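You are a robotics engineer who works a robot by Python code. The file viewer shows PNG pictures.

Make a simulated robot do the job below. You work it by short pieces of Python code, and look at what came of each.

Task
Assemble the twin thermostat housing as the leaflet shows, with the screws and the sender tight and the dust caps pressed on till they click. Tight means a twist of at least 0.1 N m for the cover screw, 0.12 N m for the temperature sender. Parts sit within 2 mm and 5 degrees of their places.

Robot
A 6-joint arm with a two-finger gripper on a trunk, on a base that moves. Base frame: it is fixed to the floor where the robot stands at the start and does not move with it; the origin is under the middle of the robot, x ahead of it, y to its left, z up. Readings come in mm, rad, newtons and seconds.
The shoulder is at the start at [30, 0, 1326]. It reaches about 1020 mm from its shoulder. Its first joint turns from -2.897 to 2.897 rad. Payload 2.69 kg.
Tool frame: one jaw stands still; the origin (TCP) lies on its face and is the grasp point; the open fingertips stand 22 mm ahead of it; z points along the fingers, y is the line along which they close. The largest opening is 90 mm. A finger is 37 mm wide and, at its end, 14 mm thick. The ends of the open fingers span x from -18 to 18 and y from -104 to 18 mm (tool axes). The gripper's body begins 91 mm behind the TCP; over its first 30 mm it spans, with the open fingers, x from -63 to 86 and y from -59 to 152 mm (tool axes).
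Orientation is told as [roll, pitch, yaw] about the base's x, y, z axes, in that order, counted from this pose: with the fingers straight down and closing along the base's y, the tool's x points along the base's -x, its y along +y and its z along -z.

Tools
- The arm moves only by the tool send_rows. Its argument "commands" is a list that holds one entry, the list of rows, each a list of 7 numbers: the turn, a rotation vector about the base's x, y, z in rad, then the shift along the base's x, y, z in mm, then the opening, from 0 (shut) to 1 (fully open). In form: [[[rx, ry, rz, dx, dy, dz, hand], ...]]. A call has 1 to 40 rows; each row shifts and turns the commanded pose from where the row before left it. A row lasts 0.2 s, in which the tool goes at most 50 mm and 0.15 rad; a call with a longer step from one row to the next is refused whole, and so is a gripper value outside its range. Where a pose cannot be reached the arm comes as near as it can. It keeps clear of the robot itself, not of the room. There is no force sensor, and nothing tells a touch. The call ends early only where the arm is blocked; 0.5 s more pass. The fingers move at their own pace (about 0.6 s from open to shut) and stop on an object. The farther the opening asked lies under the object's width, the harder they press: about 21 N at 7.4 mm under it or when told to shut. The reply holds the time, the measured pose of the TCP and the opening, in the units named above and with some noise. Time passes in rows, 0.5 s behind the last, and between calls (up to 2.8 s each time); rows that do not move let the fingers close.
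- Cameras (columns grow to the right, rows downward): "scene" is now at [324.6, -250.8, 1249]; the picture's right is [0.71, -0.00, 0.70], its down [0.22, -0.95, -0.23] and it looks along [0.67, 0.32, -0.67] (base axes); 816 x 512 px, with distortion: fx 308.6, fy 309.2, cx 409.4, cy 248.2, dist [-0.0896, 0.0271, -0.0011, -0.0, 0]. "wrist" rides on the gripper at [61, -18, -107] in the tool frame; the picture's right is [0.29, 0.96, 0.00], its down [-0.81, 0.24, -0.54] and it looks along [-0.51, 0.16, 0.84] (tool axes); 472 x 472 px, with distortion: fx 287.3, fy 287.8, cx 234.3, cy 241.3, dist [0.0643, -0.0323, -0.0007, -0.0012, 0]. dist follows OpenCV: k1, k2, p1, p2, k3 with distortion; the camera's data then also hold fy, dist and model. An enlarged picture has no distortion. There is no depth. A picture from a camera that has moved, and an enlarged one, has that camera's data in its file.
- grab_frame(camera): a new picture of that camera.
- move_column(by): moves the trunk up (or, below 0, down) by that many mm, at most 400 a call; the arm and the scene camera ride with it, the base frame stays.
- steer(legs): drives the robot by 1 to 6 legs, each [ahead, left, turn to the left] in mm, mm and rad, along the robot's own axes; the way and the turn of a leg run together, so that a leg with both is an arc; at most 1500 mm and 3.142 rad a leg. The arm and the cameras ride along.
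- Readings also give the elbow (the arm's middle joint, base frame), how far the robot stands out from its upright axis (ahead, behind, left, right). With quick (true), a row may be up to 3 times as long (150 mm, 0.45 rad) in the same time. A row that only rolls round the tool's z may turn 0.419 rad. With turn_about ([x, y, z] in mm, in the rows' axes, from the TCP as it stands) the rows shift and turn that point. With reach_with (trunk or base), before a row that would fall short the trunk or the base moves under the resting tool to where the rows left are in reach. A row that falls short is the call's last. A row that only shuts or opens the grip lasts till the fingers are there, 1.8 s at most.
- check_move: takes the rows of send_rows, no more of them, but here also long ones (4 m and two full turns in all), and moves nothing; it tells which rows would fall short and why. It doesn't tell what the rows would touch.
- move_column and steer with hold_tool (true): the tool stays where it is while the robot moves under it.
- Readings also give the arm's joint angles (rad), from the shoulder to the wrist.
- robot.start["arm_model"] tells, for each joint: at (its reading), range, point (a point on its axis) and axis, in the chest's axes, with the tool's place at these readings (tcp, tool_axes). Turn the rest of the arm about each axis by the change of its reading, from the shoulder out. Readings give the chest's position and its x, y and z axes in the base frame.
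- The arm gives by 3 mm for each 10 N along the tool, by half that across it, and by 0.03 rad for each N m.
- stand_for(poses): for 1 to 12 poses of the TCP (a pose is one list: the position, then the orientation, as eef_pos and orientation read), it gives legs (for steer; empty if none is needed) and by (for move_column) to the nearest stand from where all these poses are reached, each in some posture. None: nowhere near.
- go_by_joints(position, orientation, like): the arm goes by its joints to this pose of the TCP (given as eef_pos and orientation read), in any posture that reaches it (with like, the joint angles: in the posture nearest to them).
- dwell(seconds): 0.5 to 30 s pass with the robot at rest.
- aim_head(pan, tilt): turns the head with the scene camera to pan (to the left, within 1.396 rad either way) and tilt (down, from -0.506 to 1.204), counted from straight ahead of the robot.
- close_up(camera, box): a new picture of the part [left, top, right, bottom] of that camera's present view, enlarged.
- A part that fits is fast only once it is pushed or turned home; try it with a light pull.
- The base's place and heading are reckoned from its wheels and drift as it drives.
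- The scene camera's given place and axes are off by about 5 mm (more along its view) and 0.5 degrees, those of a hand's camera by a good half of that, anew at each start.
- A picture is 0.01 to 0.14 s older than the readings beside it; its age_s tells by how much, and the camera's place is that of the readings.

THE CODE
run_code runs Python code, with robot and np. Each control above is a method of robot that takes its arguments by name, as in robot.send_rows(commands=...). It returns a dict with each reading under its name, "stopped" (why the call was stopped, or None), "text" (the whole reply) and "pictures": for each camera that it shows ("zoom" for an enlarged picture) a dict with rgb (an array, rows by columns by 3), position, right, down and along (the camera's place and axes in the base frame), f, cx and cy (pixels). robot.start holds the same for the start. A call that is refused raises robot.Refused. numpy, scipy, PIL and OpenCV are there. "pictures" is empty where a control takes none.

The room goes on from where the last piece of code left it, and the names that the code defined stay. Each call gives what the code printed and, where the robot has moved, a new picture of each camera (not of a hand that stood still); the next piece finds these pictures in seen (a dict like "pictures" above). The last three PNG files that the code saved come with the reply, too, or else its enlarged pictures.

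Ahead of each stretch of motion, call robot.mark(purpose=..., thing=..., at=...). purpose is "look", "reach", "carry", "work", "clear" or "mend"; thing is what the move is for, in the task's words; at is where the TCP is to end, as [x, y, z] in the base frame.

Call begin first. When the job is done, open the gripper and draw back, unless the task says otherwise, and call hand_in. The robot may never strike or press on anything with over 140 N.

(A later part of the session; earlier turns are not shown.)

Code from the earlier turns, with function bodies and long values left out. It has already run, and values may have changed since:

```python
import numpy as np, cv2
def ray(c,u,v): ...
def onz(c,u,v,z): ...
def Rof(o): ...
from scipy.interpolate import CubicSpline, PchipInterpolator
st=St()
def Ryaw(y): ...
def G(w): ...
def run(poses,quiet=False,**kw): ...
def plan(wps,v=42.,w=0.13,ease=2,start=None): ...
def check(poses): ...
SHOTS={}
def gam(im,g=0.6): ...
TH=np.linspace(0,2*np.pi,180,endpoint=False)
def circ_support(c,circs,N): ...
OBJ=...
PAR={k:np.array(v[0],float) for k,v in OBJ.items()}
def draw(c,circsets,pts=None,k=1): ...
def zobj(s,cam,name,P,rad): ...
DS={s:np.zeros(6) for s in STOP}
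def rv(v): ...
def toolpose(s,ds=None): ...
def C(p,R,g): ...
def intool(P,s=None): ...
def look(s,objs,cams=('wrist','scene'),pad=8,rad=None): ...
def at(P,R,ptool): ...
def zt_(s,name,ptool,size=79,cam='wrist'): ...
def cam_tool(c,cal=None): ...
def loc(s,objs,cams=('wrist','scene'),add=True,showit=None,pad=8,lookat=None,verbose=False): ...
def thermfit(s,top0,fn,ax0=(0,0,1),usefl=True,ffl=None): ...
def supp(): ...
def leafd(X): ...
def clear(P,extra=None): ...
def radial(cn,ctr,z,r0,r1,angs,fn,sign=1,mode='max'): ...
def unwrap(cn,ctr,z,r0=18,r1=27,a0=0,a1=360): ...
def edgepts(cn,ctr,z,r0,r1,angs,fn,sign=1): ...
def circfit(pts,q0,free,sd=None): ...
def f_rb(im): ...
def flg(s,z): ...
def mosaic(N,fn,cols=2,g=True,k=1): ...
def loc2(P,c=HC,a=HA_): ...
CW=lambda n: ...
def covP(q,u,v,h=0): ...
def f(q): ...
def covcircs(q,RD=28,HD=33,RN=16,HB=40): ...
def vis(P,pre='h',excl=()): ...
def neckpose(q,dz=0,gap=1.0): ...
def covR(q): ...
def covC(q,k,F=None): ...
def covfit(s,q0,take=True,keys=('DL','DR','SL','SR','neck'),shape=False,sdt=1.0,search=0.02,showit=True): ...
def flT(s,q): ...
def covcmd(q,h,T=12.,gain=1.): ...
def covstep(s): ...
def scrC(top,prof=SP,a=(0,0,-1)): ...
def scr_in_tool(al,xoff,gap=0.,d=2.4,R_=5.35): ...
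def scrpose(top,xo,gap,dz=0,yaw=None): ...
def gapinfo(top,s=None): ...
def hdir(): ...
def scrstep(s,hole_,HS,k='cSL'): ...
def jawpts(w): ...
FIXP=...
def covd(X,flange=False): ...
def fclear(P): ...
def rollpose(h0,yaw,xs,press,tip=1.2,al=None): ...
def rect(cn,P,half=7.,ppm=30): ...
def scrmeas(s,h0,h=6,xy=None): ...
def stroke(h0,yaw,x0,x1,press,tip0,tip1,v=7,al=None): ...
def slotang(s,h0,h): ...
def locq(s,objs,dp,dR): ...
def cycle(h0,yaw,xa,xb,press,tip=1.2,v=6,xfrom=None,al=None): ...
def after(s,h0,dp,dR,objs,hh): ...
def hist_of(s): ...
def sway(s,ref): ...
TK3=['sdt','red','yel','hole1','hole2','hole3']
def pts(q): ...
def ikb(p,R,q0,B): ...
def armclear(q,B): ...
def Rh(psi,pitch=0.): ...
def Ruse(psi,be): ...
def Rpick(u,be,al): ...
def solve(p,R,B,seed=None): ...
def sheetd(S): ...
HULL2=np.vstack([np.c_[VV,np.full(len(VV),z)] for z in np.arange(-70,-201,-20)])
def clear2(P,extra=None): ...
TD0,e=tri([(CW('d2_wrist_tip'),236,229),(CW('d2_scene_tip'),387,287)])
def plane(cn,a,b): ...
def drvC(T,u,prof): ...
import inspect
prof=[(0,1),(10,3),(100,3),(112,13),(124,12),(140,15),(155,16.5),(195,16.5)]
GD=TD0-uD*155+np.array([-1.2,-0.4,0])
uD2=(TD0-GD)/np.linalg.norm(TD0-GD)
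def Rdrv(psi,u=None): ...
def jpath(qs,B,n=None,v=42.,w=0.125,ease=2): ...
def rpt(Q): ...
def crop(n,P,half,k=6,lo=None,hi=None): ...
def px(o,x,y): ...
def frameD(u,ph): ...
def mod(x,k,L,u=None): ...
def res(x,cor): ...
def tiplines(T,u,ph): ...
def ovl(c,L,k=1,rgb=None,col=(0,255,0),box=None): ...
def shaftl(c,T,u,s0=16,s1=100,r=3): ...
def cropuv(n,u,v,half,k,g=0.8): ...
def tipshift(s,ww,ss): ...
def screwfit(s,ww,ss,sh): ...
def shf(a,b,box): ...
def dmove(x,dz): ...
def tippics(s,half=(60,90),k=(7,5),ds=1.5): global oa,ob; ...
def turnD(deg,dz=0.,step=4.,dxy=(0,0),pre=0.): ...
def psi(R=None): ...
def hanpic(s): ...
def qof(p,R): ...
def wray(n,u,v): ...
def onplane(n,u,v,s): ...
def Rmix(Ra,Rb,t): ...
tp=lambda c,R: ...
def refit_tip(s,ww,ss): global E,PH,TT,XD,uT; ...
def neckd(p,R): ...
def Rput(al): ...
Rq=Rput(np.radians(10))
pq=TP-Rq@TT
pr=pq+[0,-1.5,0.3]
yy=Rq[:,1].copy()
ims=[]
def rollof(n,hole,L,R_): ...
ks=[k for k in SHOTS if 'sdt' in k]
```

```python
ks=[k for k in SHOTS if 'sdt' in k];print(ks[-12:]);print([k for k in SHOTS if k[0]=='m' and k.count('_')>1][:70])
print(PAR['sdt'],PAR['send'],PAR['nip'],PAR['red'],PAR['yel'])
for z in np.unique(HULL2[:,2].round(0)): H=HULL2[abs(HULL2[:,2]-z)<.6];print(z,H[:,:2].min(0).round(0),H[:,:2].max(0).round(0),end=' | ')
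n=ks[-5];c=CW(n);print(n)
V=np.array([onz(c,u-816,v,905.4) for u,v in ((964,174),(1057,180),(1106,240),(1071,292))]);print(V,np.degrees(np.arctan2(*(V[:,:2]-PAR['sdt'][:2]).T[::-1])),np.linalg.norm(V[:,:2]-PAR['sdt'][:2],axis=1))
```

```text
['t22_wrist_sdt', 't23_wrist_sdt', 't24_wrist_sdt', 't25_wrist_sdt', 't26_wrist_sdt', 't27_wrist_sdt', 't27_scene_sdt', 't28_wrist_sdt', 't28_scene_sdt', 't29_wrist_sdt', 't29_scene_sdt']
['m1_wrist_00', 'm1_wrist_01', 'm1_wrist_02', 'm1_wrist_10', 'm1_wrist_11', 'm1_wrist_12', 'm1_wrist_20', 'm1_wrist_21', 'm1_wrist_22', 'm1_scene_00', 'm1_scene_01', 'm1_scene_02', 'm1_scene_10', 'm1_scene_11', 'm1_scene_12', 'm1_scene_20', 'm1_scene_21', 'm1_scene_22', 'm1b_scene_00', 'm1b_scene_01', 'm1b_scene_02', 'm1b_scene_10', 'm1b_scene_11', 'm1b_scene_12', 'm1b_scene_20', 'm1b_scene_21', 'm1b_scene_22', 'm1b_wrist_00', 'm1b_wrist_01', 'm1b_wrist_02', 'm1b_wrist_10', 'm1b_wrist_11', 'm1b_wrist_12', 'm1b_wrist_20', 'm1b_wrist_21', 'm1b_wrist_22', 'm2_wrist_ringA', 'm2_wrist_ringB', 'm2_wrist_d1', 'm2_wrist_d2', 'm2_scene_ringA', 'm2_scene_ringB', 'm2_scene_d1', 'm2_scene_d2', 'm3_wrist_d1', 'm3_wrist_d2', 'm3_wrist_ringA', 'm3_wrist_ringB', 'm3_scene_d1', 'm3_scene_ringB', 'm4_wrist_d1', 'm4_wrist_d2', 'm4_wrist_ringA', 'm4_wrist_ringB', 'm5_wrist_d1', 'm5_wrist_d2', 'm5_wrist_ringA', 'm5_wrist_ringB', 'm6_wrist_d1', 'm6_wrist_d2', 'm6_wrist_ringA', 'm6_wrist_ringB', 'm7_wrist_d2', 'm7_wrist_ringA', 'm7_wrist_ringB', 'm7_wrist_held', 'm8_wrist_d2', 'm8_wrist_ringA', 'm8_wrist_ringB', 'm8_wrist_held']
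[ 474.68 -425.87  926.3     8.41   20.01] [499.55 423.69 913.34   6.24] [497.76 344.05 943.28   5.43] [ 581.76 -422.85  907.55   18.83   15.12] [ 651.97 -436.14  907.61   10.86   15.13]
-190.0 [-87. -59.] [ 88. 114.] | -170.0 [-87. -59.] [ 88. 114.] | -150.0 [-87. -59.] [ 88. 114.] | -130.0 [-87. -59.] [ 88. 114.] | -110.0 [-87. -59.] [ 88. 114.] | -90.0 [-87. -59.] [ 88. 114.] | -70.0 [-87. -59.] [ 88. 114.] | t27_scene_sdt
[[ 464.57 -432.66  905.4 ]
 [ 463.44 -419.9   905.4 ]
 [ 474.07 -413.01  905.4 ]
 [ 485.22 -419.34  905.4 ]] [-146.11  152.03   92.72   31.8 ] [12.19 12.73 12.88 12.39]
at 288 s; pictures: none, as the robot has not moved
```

```python
B0=np.zeros(3);SH=np.array([499.55,423.69,913.34]);STp=np.array([474.68,-425.87,927.4])
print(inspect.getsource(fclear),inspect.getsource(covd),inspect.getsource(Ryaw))
for nm,P_ in (('hole',SH+[0,0,40]),('tray',STp+[0,0,20])):
    q=None
    for yaw in range(-180,181,60):
        R=Ryaw(np.radians(yaw));q=ikb(P_,R,q if q is not None else [-.7 if nm=='hole' else .7,1,1.6,0,.3,0],B0);print(nm,yaw,q.round(2))
print(st.last['robot x, y, heading'],st.last["joints allow a turn about the tool's z of"])
```

```text
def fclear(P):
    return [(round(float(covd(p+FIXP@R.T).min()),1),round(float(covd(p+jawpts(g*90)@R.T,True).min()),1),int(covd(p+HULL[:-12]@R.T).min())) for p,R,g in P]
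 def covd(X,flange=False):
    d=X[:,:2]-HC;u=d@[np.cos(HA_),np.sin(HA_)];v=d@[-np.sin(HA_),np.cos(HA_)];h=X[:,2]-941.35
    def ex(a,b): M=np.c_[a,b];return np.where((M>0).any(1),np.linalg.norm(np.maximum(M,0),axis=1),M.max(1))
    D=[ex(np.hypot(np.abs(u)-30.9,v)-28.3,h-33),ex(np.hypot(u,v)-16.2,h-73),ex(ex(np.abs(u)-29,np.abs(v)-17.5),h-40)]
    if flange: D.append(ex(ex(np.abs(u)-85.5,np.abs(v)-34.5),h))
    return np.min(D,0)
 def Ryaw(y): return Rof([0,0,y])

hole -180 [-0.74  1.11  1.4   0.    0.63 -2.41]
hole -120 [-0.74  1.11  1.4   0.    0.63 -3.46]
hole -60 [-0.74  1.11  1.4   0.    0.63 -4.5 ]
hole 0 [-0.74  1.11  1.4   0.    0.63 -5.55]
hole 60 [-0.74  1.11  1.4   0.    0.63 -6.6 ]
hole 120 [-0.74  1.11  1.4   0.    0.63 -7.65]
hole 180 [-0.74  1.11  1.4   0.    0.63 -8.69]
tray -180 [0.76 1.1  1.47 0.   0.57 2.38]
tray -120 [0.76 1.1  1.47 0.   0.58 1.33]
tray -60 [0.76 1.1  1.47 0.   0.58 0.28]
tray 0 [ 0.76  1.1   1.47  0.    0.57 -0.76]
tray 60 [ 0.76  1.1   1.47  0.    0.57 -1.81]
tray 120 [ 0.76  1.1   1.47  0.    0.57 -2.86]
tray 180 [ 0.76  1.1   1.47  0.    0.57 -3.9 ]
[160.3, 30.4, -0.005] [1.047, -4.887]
at 288 s; pictures: none, as the robot has not moved
```

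```python
def fc2(p,R,w):
    H=p+HULL2@R.T
    return round(float(covd(p+FIXP@R.T,True).min()),1),round(float(covd(p+jawpts(w)@R.T,True).min()),1),round(float(covd(H).min()),1),int(sheetd(H).min())
for yaw in range(210,-131,-20):
    R=Ryaw(np.radians(yaw));o=[]
    for gap,w,zt in ((8.9,17,25.5),(11.5,25,25.5)):
        p,_=at(SH+[0,0,11.8],R,[0,-gap,zt]);o.append(fc2(p,R,w))
    p,_=at(SH,R,[0,-11.5,25.2]);o.append(fc2(p,R,21));p,_=at(SH,R,[0,-14,25.2]);o.append(fc2(p,R,31))
    print(yaw,o)
```

```text
210 [(13.8, 31.9, 6.3, 122), (12.4, 34.6, 6.3, 119), (11.1, 32.2, -4.6, 116), (10.0, 35.2, -4.2, 114)]
190 [(19.8, 26.4, 6.3, 117), (19.3, 27.5, 6.3, 114), (19.1, 26.6, -5.8, 112), (18.6, 27.7, -5.8, 110)]
170 [(26.1, 20.8, 6.3, 125), (26.5, 19.9, 6.3, 124), (26.5, 19.6, -5.8, 120), (26.9, 18.7, -5.8, 118)]
150 [(31.1, 14.7, 6.3, 153), (32.4, 12.2, 6.3, 152), (32.4, 11.2, -5.8, 148), (33.6, 8.4, -5.8, 148)]
130 [(37.6, 11.9, 6.3, 163), (39.5, 8.2, 6.3, 162), (39.5, 6.8, -5.8, 160), (41.4, 2.4, -4.7, 159)]
110 [(44.7, 6.1, 10.4, 156), (47.2, 4.2, 12.4, 156), (47.2, 2.0, 10.7, 154), (49.5, 0.8, 13.0, 154)]
90 [(51.7, 8.5, 18.0, 160), (54.3, 7.2, 20.4, 161), (54.3, 4.8, 19.4, 158), (56.8, 2.5, 21.8, 159)]
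70 [(45.7, 7.7, 21.1, 170), (48.1, 6.5, 23.6, 172), (48.1, 3.8, 22.7, 169), (50.5, 1.4, 25.2, 171)]
50 [(38.5, 6.6, 20.3, 188), (40.5, 5.1, 22.7, 190), (40.5, 3.1, 21.9, 187), (42.5, 1.7, 24.4, 189)]
30 [(31.9, 14.2, 16.5, 191), (33.2, 11.4, 18.4, 194), (33.2, 10.4, 17.3, 191), (34.5, 7.4, 19.4, 193)]
10 [(26.6, 19.8, 18.4, 190), (27.1, 18.7, 20.4, 192), (27.1, 18.4, 19.4, 190), (27.6, 17.2, 21.1, 193)]
-10 [(20.8, 25.9, 11.2, 187), (20.4, 26.7, 12.3, 189), (20.3, 26.0, 10.6, 187), (19.9, 26.9, 12.0, 189)]
-30 [(14.4, 31.1, 6.3, 188), (13.1, 33.6, 6.3, 190), (11.9, 31.4, -5.8, 188), (10.9, 34.3, -5.6, 190)]
-50 [(11.4, 37.8, 6.3, 170), (9.5, 41.5, 6.3, 171), (7.7, 38.2, -5.8, 169), (6.5, 41.6, -5.8, 171)]
-70 [(10.3, 45.1, 7.7, 160), (8.0, 49.7, 7.5, 160), (1.3, 45.7, 4.1, 159), (-0.6, 48.0, 4.0, 159)]
-90 [(12.9, 52.2, 29.3, 137), (11.7, 57.1, 29.5, 137), (3.7, 52.5, 28.9, 137), (1.2, 54.0, 28.7, 136)]
-110 [(12.5, 46.1, 20.2, 110), (10.2, 50.7, 22.7, 109), (2.7, 46.6, 21.8, 108), (0.2, 50.3, 24.3, 107)]
-130 [(10.5, 38.7, 17.0, 104), (8.5, 42.6, 18.0, 102), (2.6, 39.2, 16.9, 99), (1.0, 42.6, 18.1, 96)]
at 288 s; pictures: none, as the robot has not moved
```

```python
P=plan([(st.p+[-4,50,50],Rmix(st.R,Ryaw(np.radians(-65)),.3),G(40)),(np.array([735,350,1078.]),Ryaw(np.radians(-55)),G(30))],v=44)
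print(len(P),clear2(P),[int((p+HULL2@R.T)[:,0].max()) for p,R,g in P],check(P))
robot.mark(purpose='reach',thing='temperature sender',at=[475.,-426.,1000.])
run(P)
b0=np.array(st.last['robot x, y, heading']);m0=st.mp.copy()
```

```text
8 [45, 55, 68, 74, 71, 79, 90, 95] [930, 932, 933, 927, 913, 894, 876, 870] every row is in reach
t 290.2 cmd [ 735.  350. 1078.] [0.0, 0.0, -0.96] meas [733.2, 352.9, 1078.6] [-0.003, -0.006, -0.959] err [-1.8  2.9  0.6] w 30.5 chest [165.6, 31.9, 1326.1] J [-0.543, 0.869, 0.0, 1.491, -0.01, 0.782, 1.508]
at 290 s; pictures: scene, wrist
```

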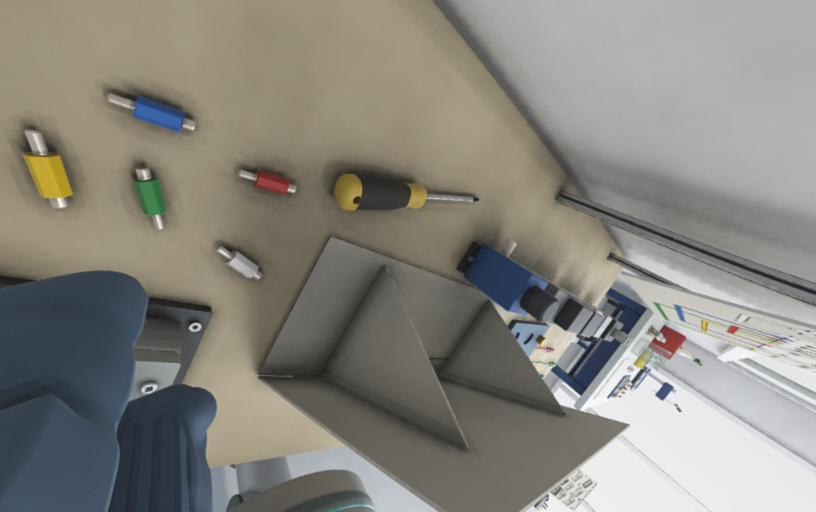

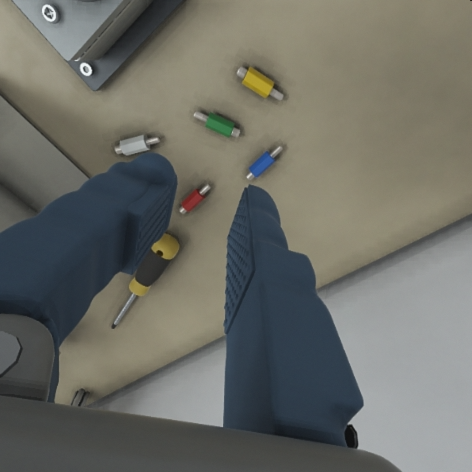

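```python
cl=clear2([(st.p+np.array([-160,-29,0])*t,st.R,0) for t in np.linspace(0,1,9)]);print(cl)
assert min(cl)>35
robot.mark(purpose='reach',thing='temperature sender',at=[475.,-426.,1000.])
r=robot.steer(legs=[[-161,-29.5,0.]]);print(r['stopped'],r['robot x, y, heading'],r['eef_pos'],r['orientation'],r['joint angles'])
b1=np.array(r['robot x, y, heading']);st.last=r;st.mp=np.array(r['eef_pos']);st.mR=Rof(r['orientation'])
Rz=rv(np.array([0,0,b1[2]-b0[2]]));st.p=np.r_[b1[:2],0]+Rz@(st.p-np.r_[b0[:2],0]);st.R=Rz@st.R
BB=np.array([b1[0]+2.8,b1[1]-1.8,0]);print(st.p,BB,st.mp-m0)
```

```text
[95, 90, 83, 76, 69, 63, 60, 63, 70]
None [6.5, 2.5, 0.002] [575.1, 324.4, 1078.4] [-0.005, -0.005, -0.956] [-0.543, 0.869, 0.0, 1.492, -0.009, 0.78, 1.508]
[ 578.95  326.12 1078.  ] [9.3 0.7 0. ] [-158.1  -28.5   -0.2]
at 292 s; pictures: scene, wrist
```

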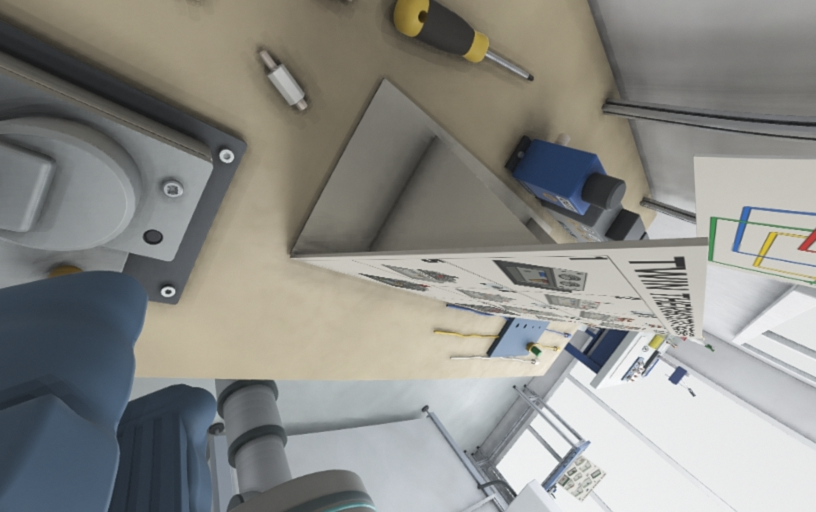

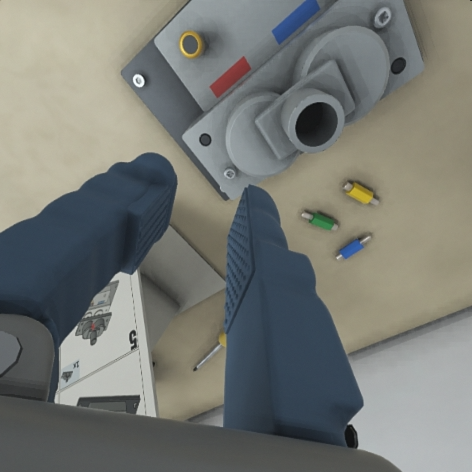

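```python
look('h83',[]);DS['h83']=np.zeros(6)
o=loc('h84',['cDL','cDR','nip','cneck','bRB','bRF'],showit=['wrist_cDL','wrist_nip','scene_bRB'])
```

```text
good pts 360 in 4 poor [('wrist_nip', 'nip', 90, 1.5), ('wrist_bRB', 'bRB', 31, 0.7), ('wrist_bRF', 'bRF', 90, 1.2), ('scene_cDR', 'cDR', 90, 1.3), ('scene_bRB', 'bRB', 90, 0.8)] DS [ 0.87  0.35 -0.08 -0.02 -0.22 -0.51]
true [ 575.65  324.37 1078.94] [-0.0046, -0.006, -0.9586] cmd-true [ 3.3   1.74 -0.94] [ 7.58 -0.34  5.69]
at 292 s; pictures: a.png
```

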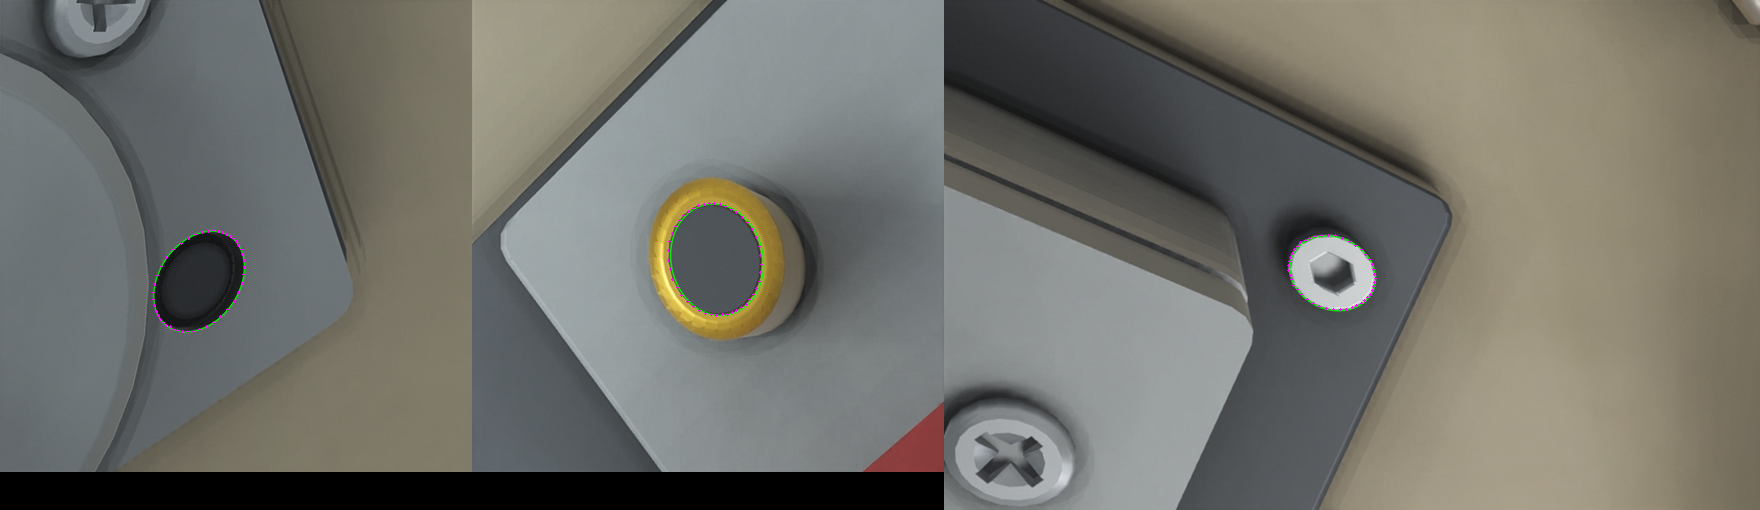

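```python
st.p=st.mp+np.array([1.8,-2.9,-0.6]);st.R=Ryaw(-0.957);st.dp=np.array([-0.5,-1.1,-2.]);st.dR=np.eye(3)
Rs=Ryaw(np.radians(10));GS=np.array([0,-11.5,25.5]);HEXT=905.4
ps,_=at([STp[0],STp[1],HEXT],Rs,GS);print(ps)
P=plan([(np.array([492,225,1062.]),Ryaw(np.radians(-45)),G(30)),(np.array([472,-40,1040.]),Ryaw(np.radians(-20)),G(30)),(np.array([470,-330,1010.]),Ryaw(np.radians(5)),G(30)),C(ps+[0,0,42],Rs,G(28))],v=46)
print(len(P),clear2(P),check(P))
assert min(clear2(P))>35
robot.mark(purpose='reach',thing='temperature sender',at=[float(x) for x in ps])
run(P)
DS['h84']=DS['h84']*0
o=loc('t30',TK3,showit=['wrist_sdt','scene_sdt'])
```

```text
[ 472.68 -414.54  930.9 ]
20 [68, 65, 61, 54, 43, 45, 50, 52, 56, 59, 63, 67, 69, 72, 74, 75, 72, 64, 56, 53] every row is in reach
t 297.4 cmd [ 472.18 -415.64  970.9 ] [0.0, 0.0, 0.175] meas [466.6, -412.1, 972.7] [0.0, -0.009, 0.174] err [-5.58  3.54  1.8 ] w 28.4 chest [7.4, -1.6, 1325.5] J [0.764, 1.0, 0.0, 1.588, 0.01, 0.545, -0.946]
good pts 768 in 13 poor [('wrist_sdt', 'sdt', 90, 2.3)] DS [-0.08  0.27 -1.    0.04  0.01 -1.99]
true [ 466.95 -411.94  974.  ] [0.0011, -0.0078, 0.1672] cmd-true [ 5.23 -3.71 -3.1 ] [-2.37  7.54  7.3 ]
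at 297 s; pictures: scene, wrist, a.png
```

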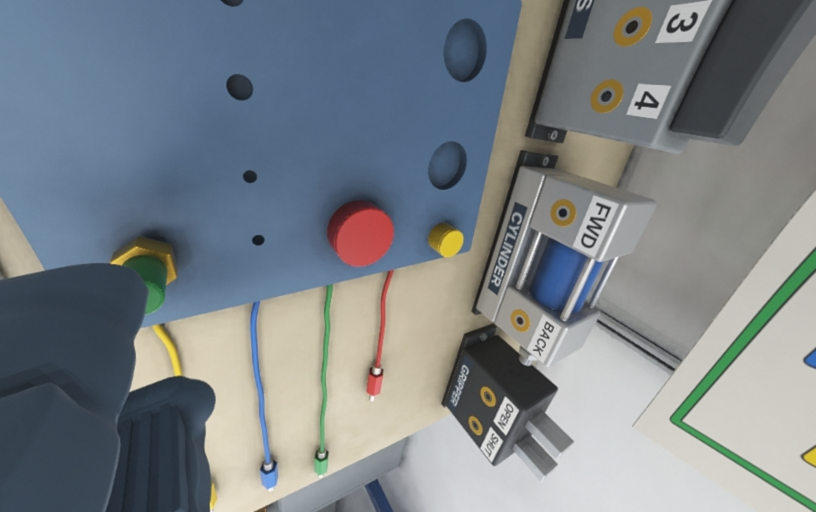

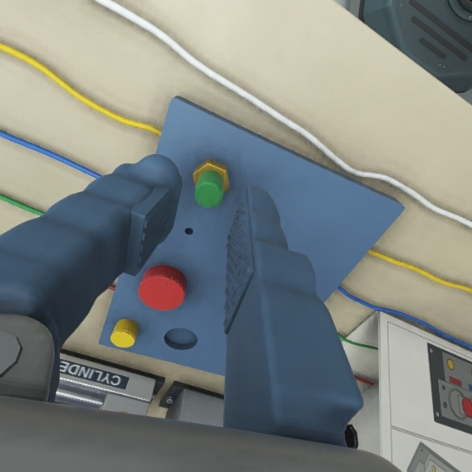

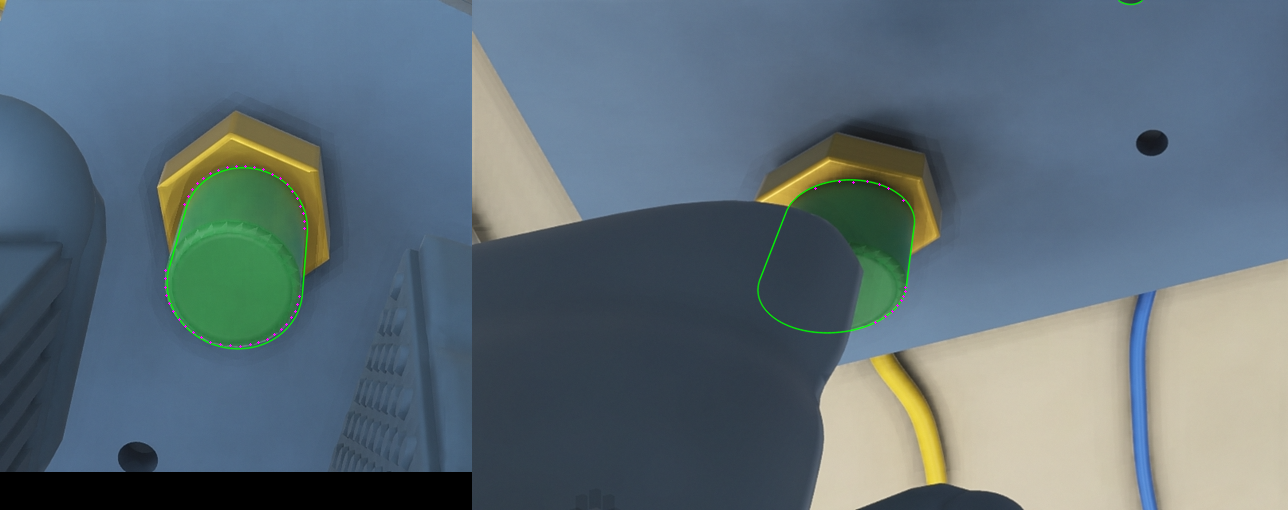

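```python
GS=np.array([0,-10.6,25.7]);ps,_=at([STp[0],STp[1],HEXT],Rs,GS)
robot.mark(purpose='reach',thing='temperature sender',at=[float(x) for x in ps])
run(plan([C(ps+[0,1,24],Rs,G(27)),C(ps,Rs,G(26))],v=16))
o=loc('t31',TK3,showit=['wrist_sdt','scene_sdt']);print(intool([STp[0],STp[1],HEXT]),intool(STp))
```

```text
t 298.8 cmd [ 478.07 -419.14  928.  ] [-0.001, 0.008, 0.182] meas [474.4, -414.2, 929.3] [-0.001, 0.002, 0.179] err [-3.67  4.94  1.3 ] w 26.3 chest [7.5, -1.8, 1325.5] J [0.756, 1.101, 0.0, 1.513, -0.005, 0.524, -0.929]
good pts 771 in 12 poor [('wrist_sdt', 'sdt', 57, 2.1), ('scene_hole2', 'hole2', 90, 0.8), ('scene_hole3', 'hole3', 90, 0.8)] DS [ 0.2   0.74 -0.19  0.09  0.05 -1.59]
true [ 475.31 -414.52  930.44] [0.0005, 0.0012, 0.1729] cmd-true [ 2.76 -4.62 -2.44] [-2.62  6.24  8.9 ]
[  2.54 -11.08  25.04] [  2.57 -11.07   3.04]
at 299 s; pictures: scene, wrist, a.png
```

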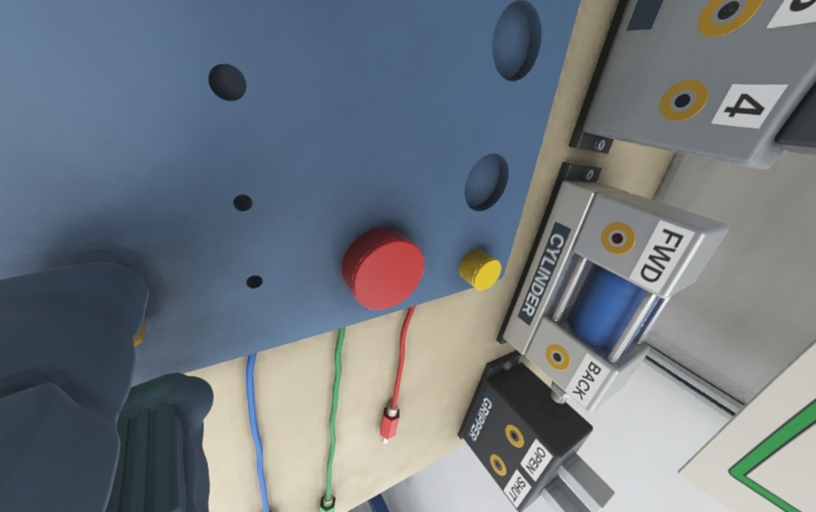

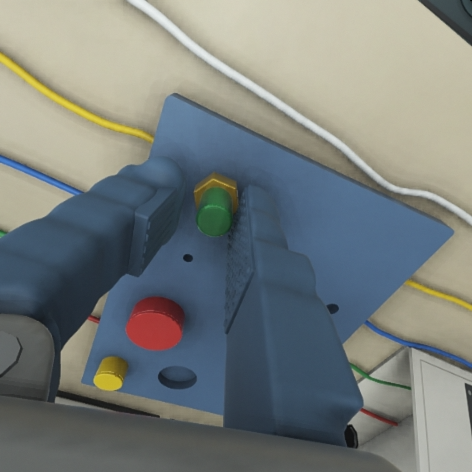

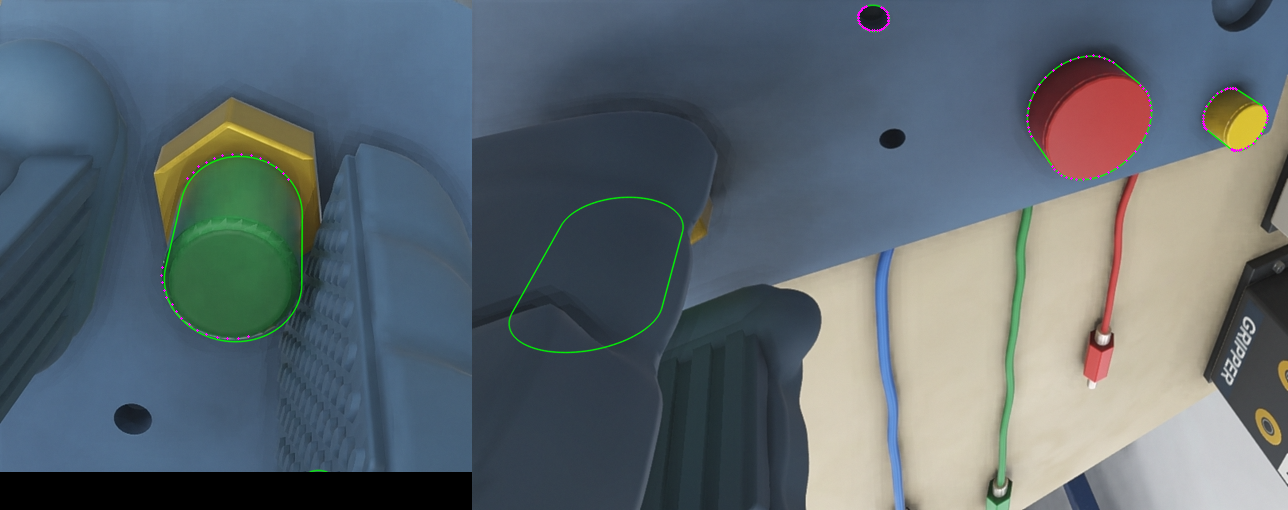

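```python
p1=st.p+st.R@np.array([2.0,-1.8,0])+[0,0,0.4]
robot.mark(purpose='reach',thing='temperature sender',at=[float(x) for x in p1-st.dp])
run([(p1,st.R,G(26)),(p1,st.R,0.)])
o=loc('t32',TK3,showit=['wrist_sdt']);print(intool([STp[0],STp[1],HEXT]),intool(STp))
```

```text
t 299.5 cmd [ 476.43 -421.27  928.42] [-0.001, 0.008, 0.182] meas [473.4, -417.8, 929.6] [-0.001, 0.004, 0.179] err [-3.03  3.47  1.18] w 15.6 chest [7.4, -1.8, 1325.5] J [0.761, 1.103, 0.0, 1.511, -0.005, 0.527, -0.934]
good pts 743 in 11 poor [('wrist_sdt', 'sdt', 43, 1.0), ('scene_yel', 'red', 26, 0.8), ('scene_hole3', 'hole3', 90, 0.8)] DS [-0.9   1.31  0.03  0.24  0.14 -1.67]
true [ 473.43 -416.86  930.94] [0.0007, 0.0035, 0.1722] cmd-true [ 3.   -4.41 -2.52] [-2.46  3.99  9.61]
[ 0.22 -9.11 25.53] [ 0.3  -9.09  3.53]
at 300 s; pictures: scene, wrist, a.png
```

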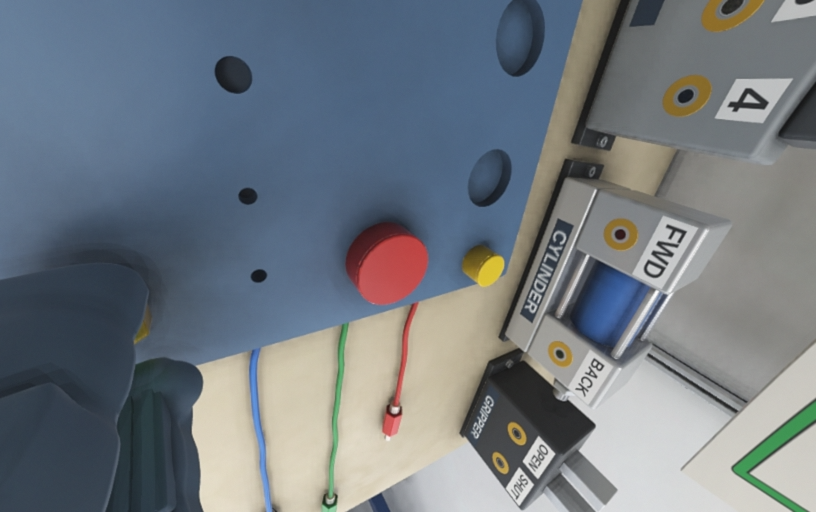

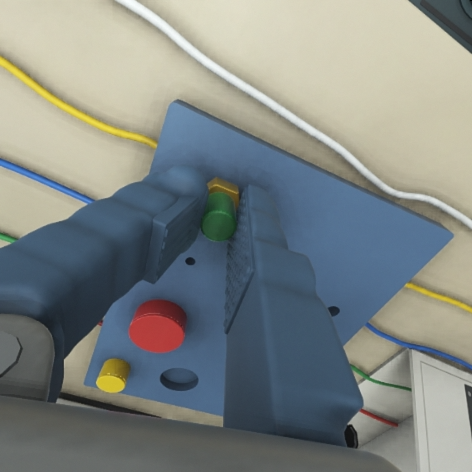

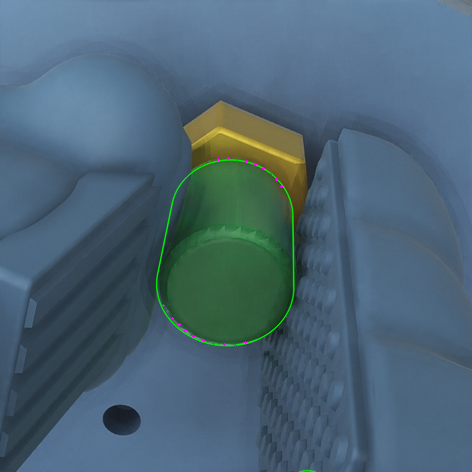

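```python
robot.mark(purpose='carry',thing='temperature sender',at=[499.5,423.7,975.])
p0=st.p.copy()
run([(p0+[0,0,z],st.R,0.) for z in (3,9,18,30,42)])
look('t33',[])
zt_('t33','held',[0,-9,32],90,'wrist');zt_('t33','held',[0,-9,42],200,'scene')
mosaic(['t33_wrist_held','t33_scene_held'],'a.png',2,k=1)
```

```text
t 301.0 cmd [ 476.43 -421.27  970.42] [-0.001, 0.008, 0.182] meas [474.6, -416.7, 972.0] [-0.001, 0.004, 0.179] err [-1.83  4.57  1.58] w 15.6 chest [7.6, -1.8, 1325.4] J [0.759, 1.019, 0.0, 1.548, -0.003, 0.572, -0.934]
at 301 s; pictures: scene, wrist, a.png
```

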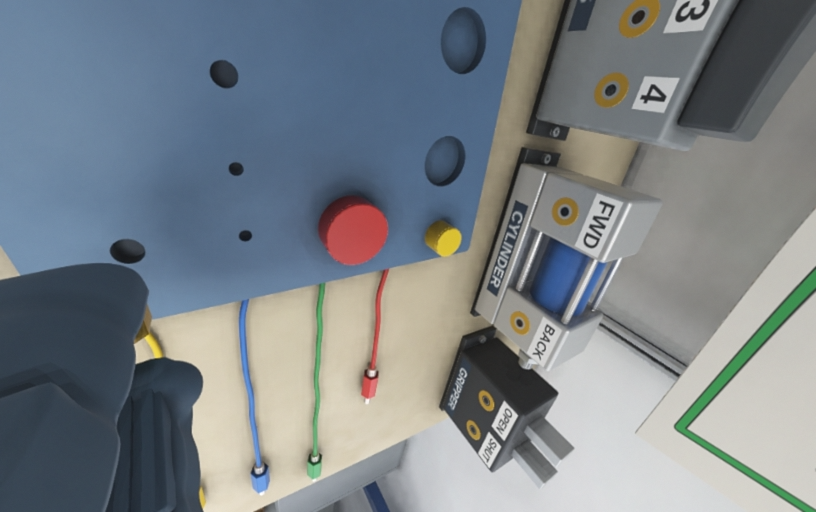

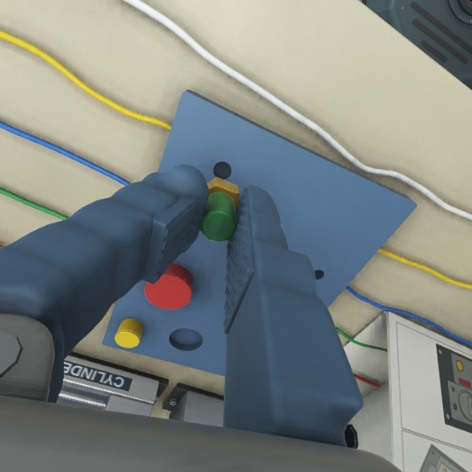

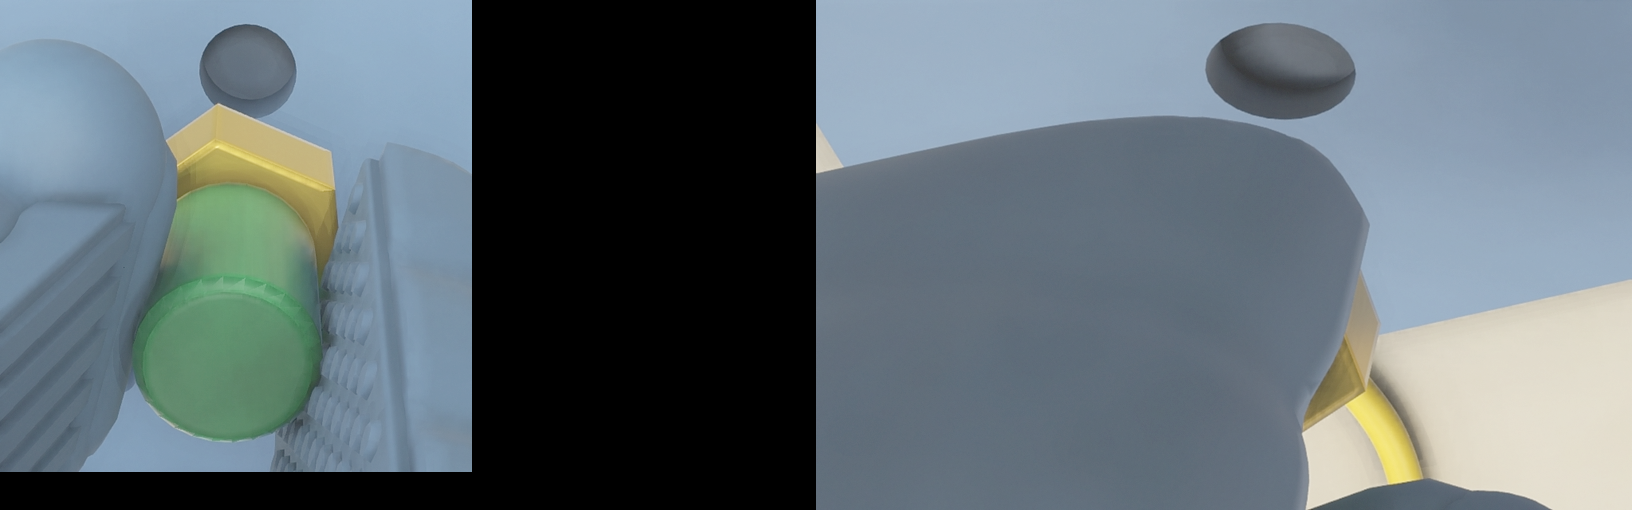

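```python
def plany(wps,y0,**kw):
    """wps: (pos,yaw deg,grip), vertical tool, any total yaw"""
    W=[(st.p,y0,st.g)]+wps;P_=np.array([w[0] for w in W],float);Y=np.radians([w[1] for w in W]);Gs=[w[2] for w in W]
    v,w=kw.get('v',46.),kw.get('w',0.142);ease=kw.get('ease',2)
    d=np.maximum(np.maximum(np.linalg.norm(np.diff(P_,axis=0),axis=1)/v,abs(np.diff(Y))/w),1e-3);s=np.r_[0,np.cumsum(d)]
    fp=PchipInterpolator(s,P_);fy=PchipInterpolator(s,Y);ss=np.linspace(0,s[-1],800)
    c=np.r_[0,np.cumsum(np.maximum(np.linalg.norm(np.diff(fp(ss),axis=0),axis=1)/v,abs(np.diff(fy(ss)))/w)+1e-9)]
    n=int(np.ceil(c[-1]+ease*.99));k=np.arange(n)+.5;sp=np.minimum(1,np.minimum(k,n-k)/ease);u=np.interp(np.cumsum(sp)/sp.sum()*c[-1],c,ss)
    dR0=st.R@Ryaw(Y[0]).T;dR1=kw.get('dR',st.dR)
    return [(fp(x),Rmix(dR0,dR1,x/s[-1])@Ryaw(float(fy(x))),float(np.interp(x,s,Gs))) for x in u]
SA=np.array([0.25,-9.0,25.5]);YS=205.
st.dp=np.array([4.5,-3.5,-2.4]);st.dR=rv(np.array([0.,0.003,0.008]))
ph,_=at(SH+[0,0,21.5+16],Ryaw(np.radians(YS)),SA);print(ph)
P=plany([(np.array([468,-330,1015.]),32,0.),(np.array([458,-30,1035.]),100,0.),(np.array([466,270,1030.]),170,0.),(ph+st.dp+[-4,-14,30],200,0.),(ph+st.dp,YS,0.)],10.)
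print(len(P),clear2(P),[fc2(p-st.dp,R,17)[:3] for p,R,g in P[-7:]],check(P))
```

```text
[503.13 415.43 976.34]
27 [52, 59, 64, 65, 64, 64, 64, 64, 66, 68, 71, 70, 69, 69, 70, 72, 77, 80, 89, 86, 97, 112, 110, 100, 110, 121, 123] [(99.8, 93.7, 124.3), (87.3, 78.6, 100.2), (64.2, 67.1, 83.6), (45.9, 58.9, 75.9), (35.8, 45.3, 64.9), (23.5, 40.9, 42.2), (19.8, 37.6, 31.8)] every row is in reach
at 301 s; pictures: scene, wrist
```

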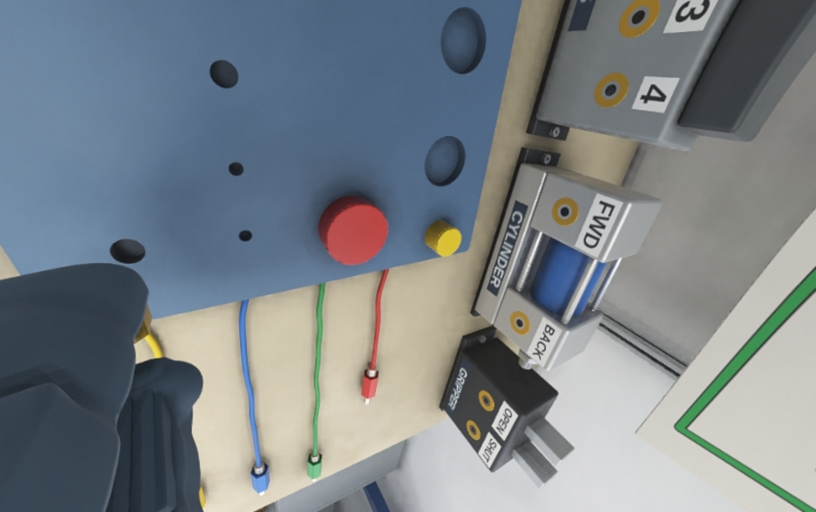

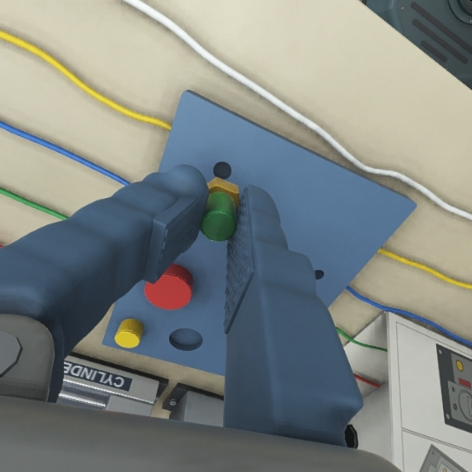

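```python
robot.mark(purpose='carry',thing='temperature sender',at=[float(x) for x in ph])
run(P)
DS['t33']=DS['h84']*0
LKS=['send','nip','bLF','bRF','bLB','cDL']
o=loc('h85',LKS,showit=['wrist_send','scene_send','scene_nip']);print(intool(SH))
```

```text
t 307.5 cmd [507.63 411.93 973.94] [-0.001, -0.003, -2.697] meas [503.6, 415.9, 974.2] [0.001, -0.008, -2.697] err [-4.03  3.97  0.26] w 15.6 chest [5.7, 3.0, 1326.0] J [-0.721, 1.051, 0.0, 1.457, 0.005, 0.639, -2.868]
good pts 325 in 4 poor [('wrist_send', 'send', 48, 1.9), ('wrist_bLF', 'bLF', 90, 1.9), ('scene_send', 'send', 28, 0.9)] DS [ 1.69 -0.27 -0.02 -0.15 -0.39 -0.74]
true [504.9  413.44 975.24] [0.0002, -0.0081, -2.6993] cmd-true [ 2.73 -1.52 -1.3 ] [ 3.7  -4.23  2.01]
[  0.05 -11.56  61.9 ]
at 308 s; pictures: scene, wrist
```

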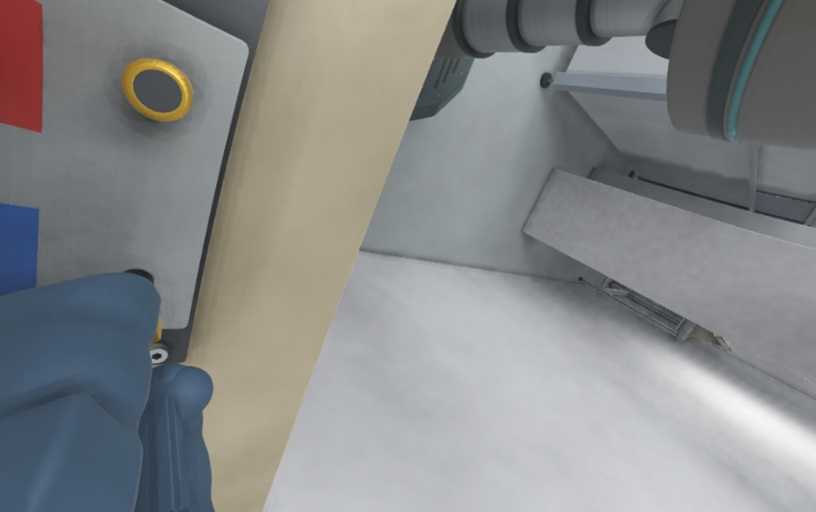

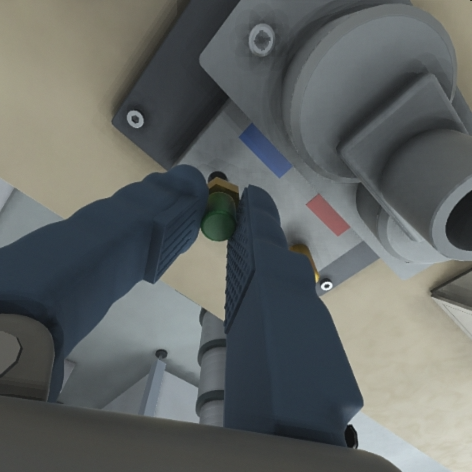

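```python
N=[k for k in SHOTS if k.startswith('h85_') and k.count('_')>1];print(N,[(x[0],x[1],len(x[2])) for x in o])
ims=[]
for n in N:
    c=CW(n);k=n.split('_')[2];pts_=[p for x in o if x[0]==n for p in x[2][::2]]
    c2=dict(c);c2['rgb']=gam(c['rgb']);ims.append(draw(c2,[OBJ[k][1](PAR[k])],pts_,1)[:472,:472] if 'wrist' in n else cv2.resize(draw(c2,[OBJ[k][1](PAR[k])],pts_,1),(472,295)))
mosaic(ims,'a.png',4)
```

```text
['h85_wrist_send', 'h85_wrist_nip', 'h85_wrist_bLF', 'h85_wrist_bRF', 'h85_scene_send', 'h85_scene_nip', 'h85_scene_bLF'] [('h85_wrist_send', 'send', 48), ('h85_wrist_nip', 'bRF', 90), ('h85_wrist_bLF', 'bLF', 90), ('h85_wrist_bRF', 'bRF', 90), ('h85_scene_send', 'send', 28), ('h85_scene_nip', 'nip', 90), ('h85_scene_bLF', 'bLF', 55)]
at 308 s; pictures: a.png
```

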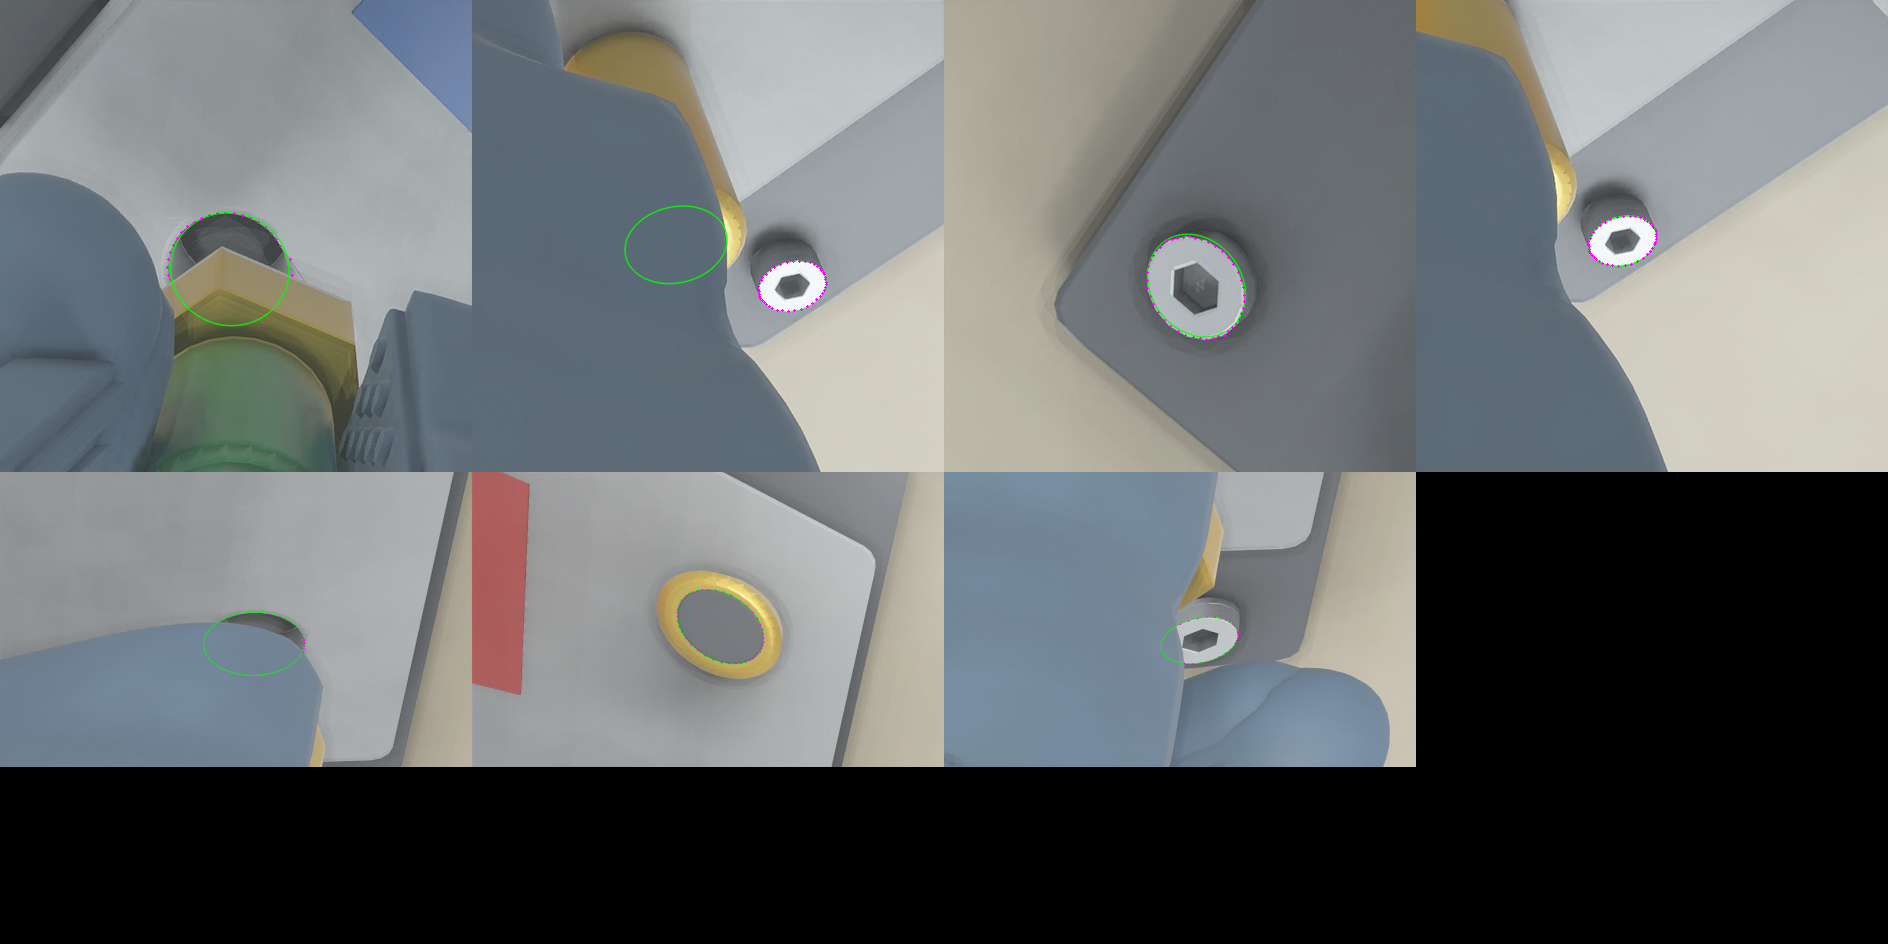

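```python
SA=np.array([0.2,-9.1,25.5])
def spose(yaw,hb,gap=0.,dx=(0,0)):
    """hb: height of the hex's underside over the step"""
    R=Ryaw(np.radians(yaw));return at(SH+[dx[0],dx[1],11.5+hb],R,SA+[0,-gap,0])
p,R=spose(YS,12.0)
robot.mark(purpose='carry',thing='temperature sender',at=[float(x) for x in p])
run(plan([C(p+[0,0,5],R,0.),C(p,R,0.)],v=7))
LKS=['send','nip','bLF','bRF']
o=loc('h86',LKS);print(intool(SH),(toolpose('h86')[0]+toolpose('h86')[1]@(SA+[0,0,21.5])-SH))
zt_('h86','held',[0,-9,32],90,'wrist');c=cam_tool(SHOTS['h86_wrist_held'])
def hexl(ax,z0,z1,ang,r=12.6):
    V=np.array([[ax[0]+r*np.cos(ang+k*np.pi/3),ax[1]+r*np.sin(ang+k*np.pi/3)] for k in range(7)]);return [np.c_[V,np.full(7,z)] for z in(z0,z1)]
def circl(ax,z,r): t=np.linspace(0,2*np.pi,60);return [np.c_[ax[0]+r*np.cos(t),ax[1]+r*np.sin(t),np.full(60,z)]]
v=toolpose('t32')[1].T@[np.cos(np.radians(32)),np.sin(np.radians(32)),0];HA0=np.arctan2(v[1],v[0]);print(np.degrees(HA0))
mosaic([ovl(c,hexl(SA,25.5,37,HA0)+circl(SA,3.5,7.4)+circl(SA,25.5,8.4),2)],'a.png',1)
```

```text
t 308.6 cmd [505.94 413.84 961.04] [-0.002, 0.005, -2.703] meas [500.8, 418.6, 961.3] [-0.009, -0.001, -2.705] err [-5.14  4.76  0.26] w 15.6 chest [5.8, 3.3, 1325.9] J [-0.724, 1.072, 0.0, 1.456, 0.014, 0.609, -2.864]
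good pts 346 in 5 poor [('wrist_send', 'send', 16, 1.9), ('scene_nip', 'nip', 90, 2.0)] DS [ 2.01 -0.71  0.54 -0.1  -0.04 -1.04]
true [503.04 415.9  962.16] [-0.007, -0.0027, -2.7089] cmd-true [ 2.9  -2.06 -1.12] [-1.47 -9.62  5.67]
[ 0.23 -8.19 48.88] [-0.4   0.8   1.89]
157.86797174779673
at 309 s; pictures: scene, wrist, a.png
```

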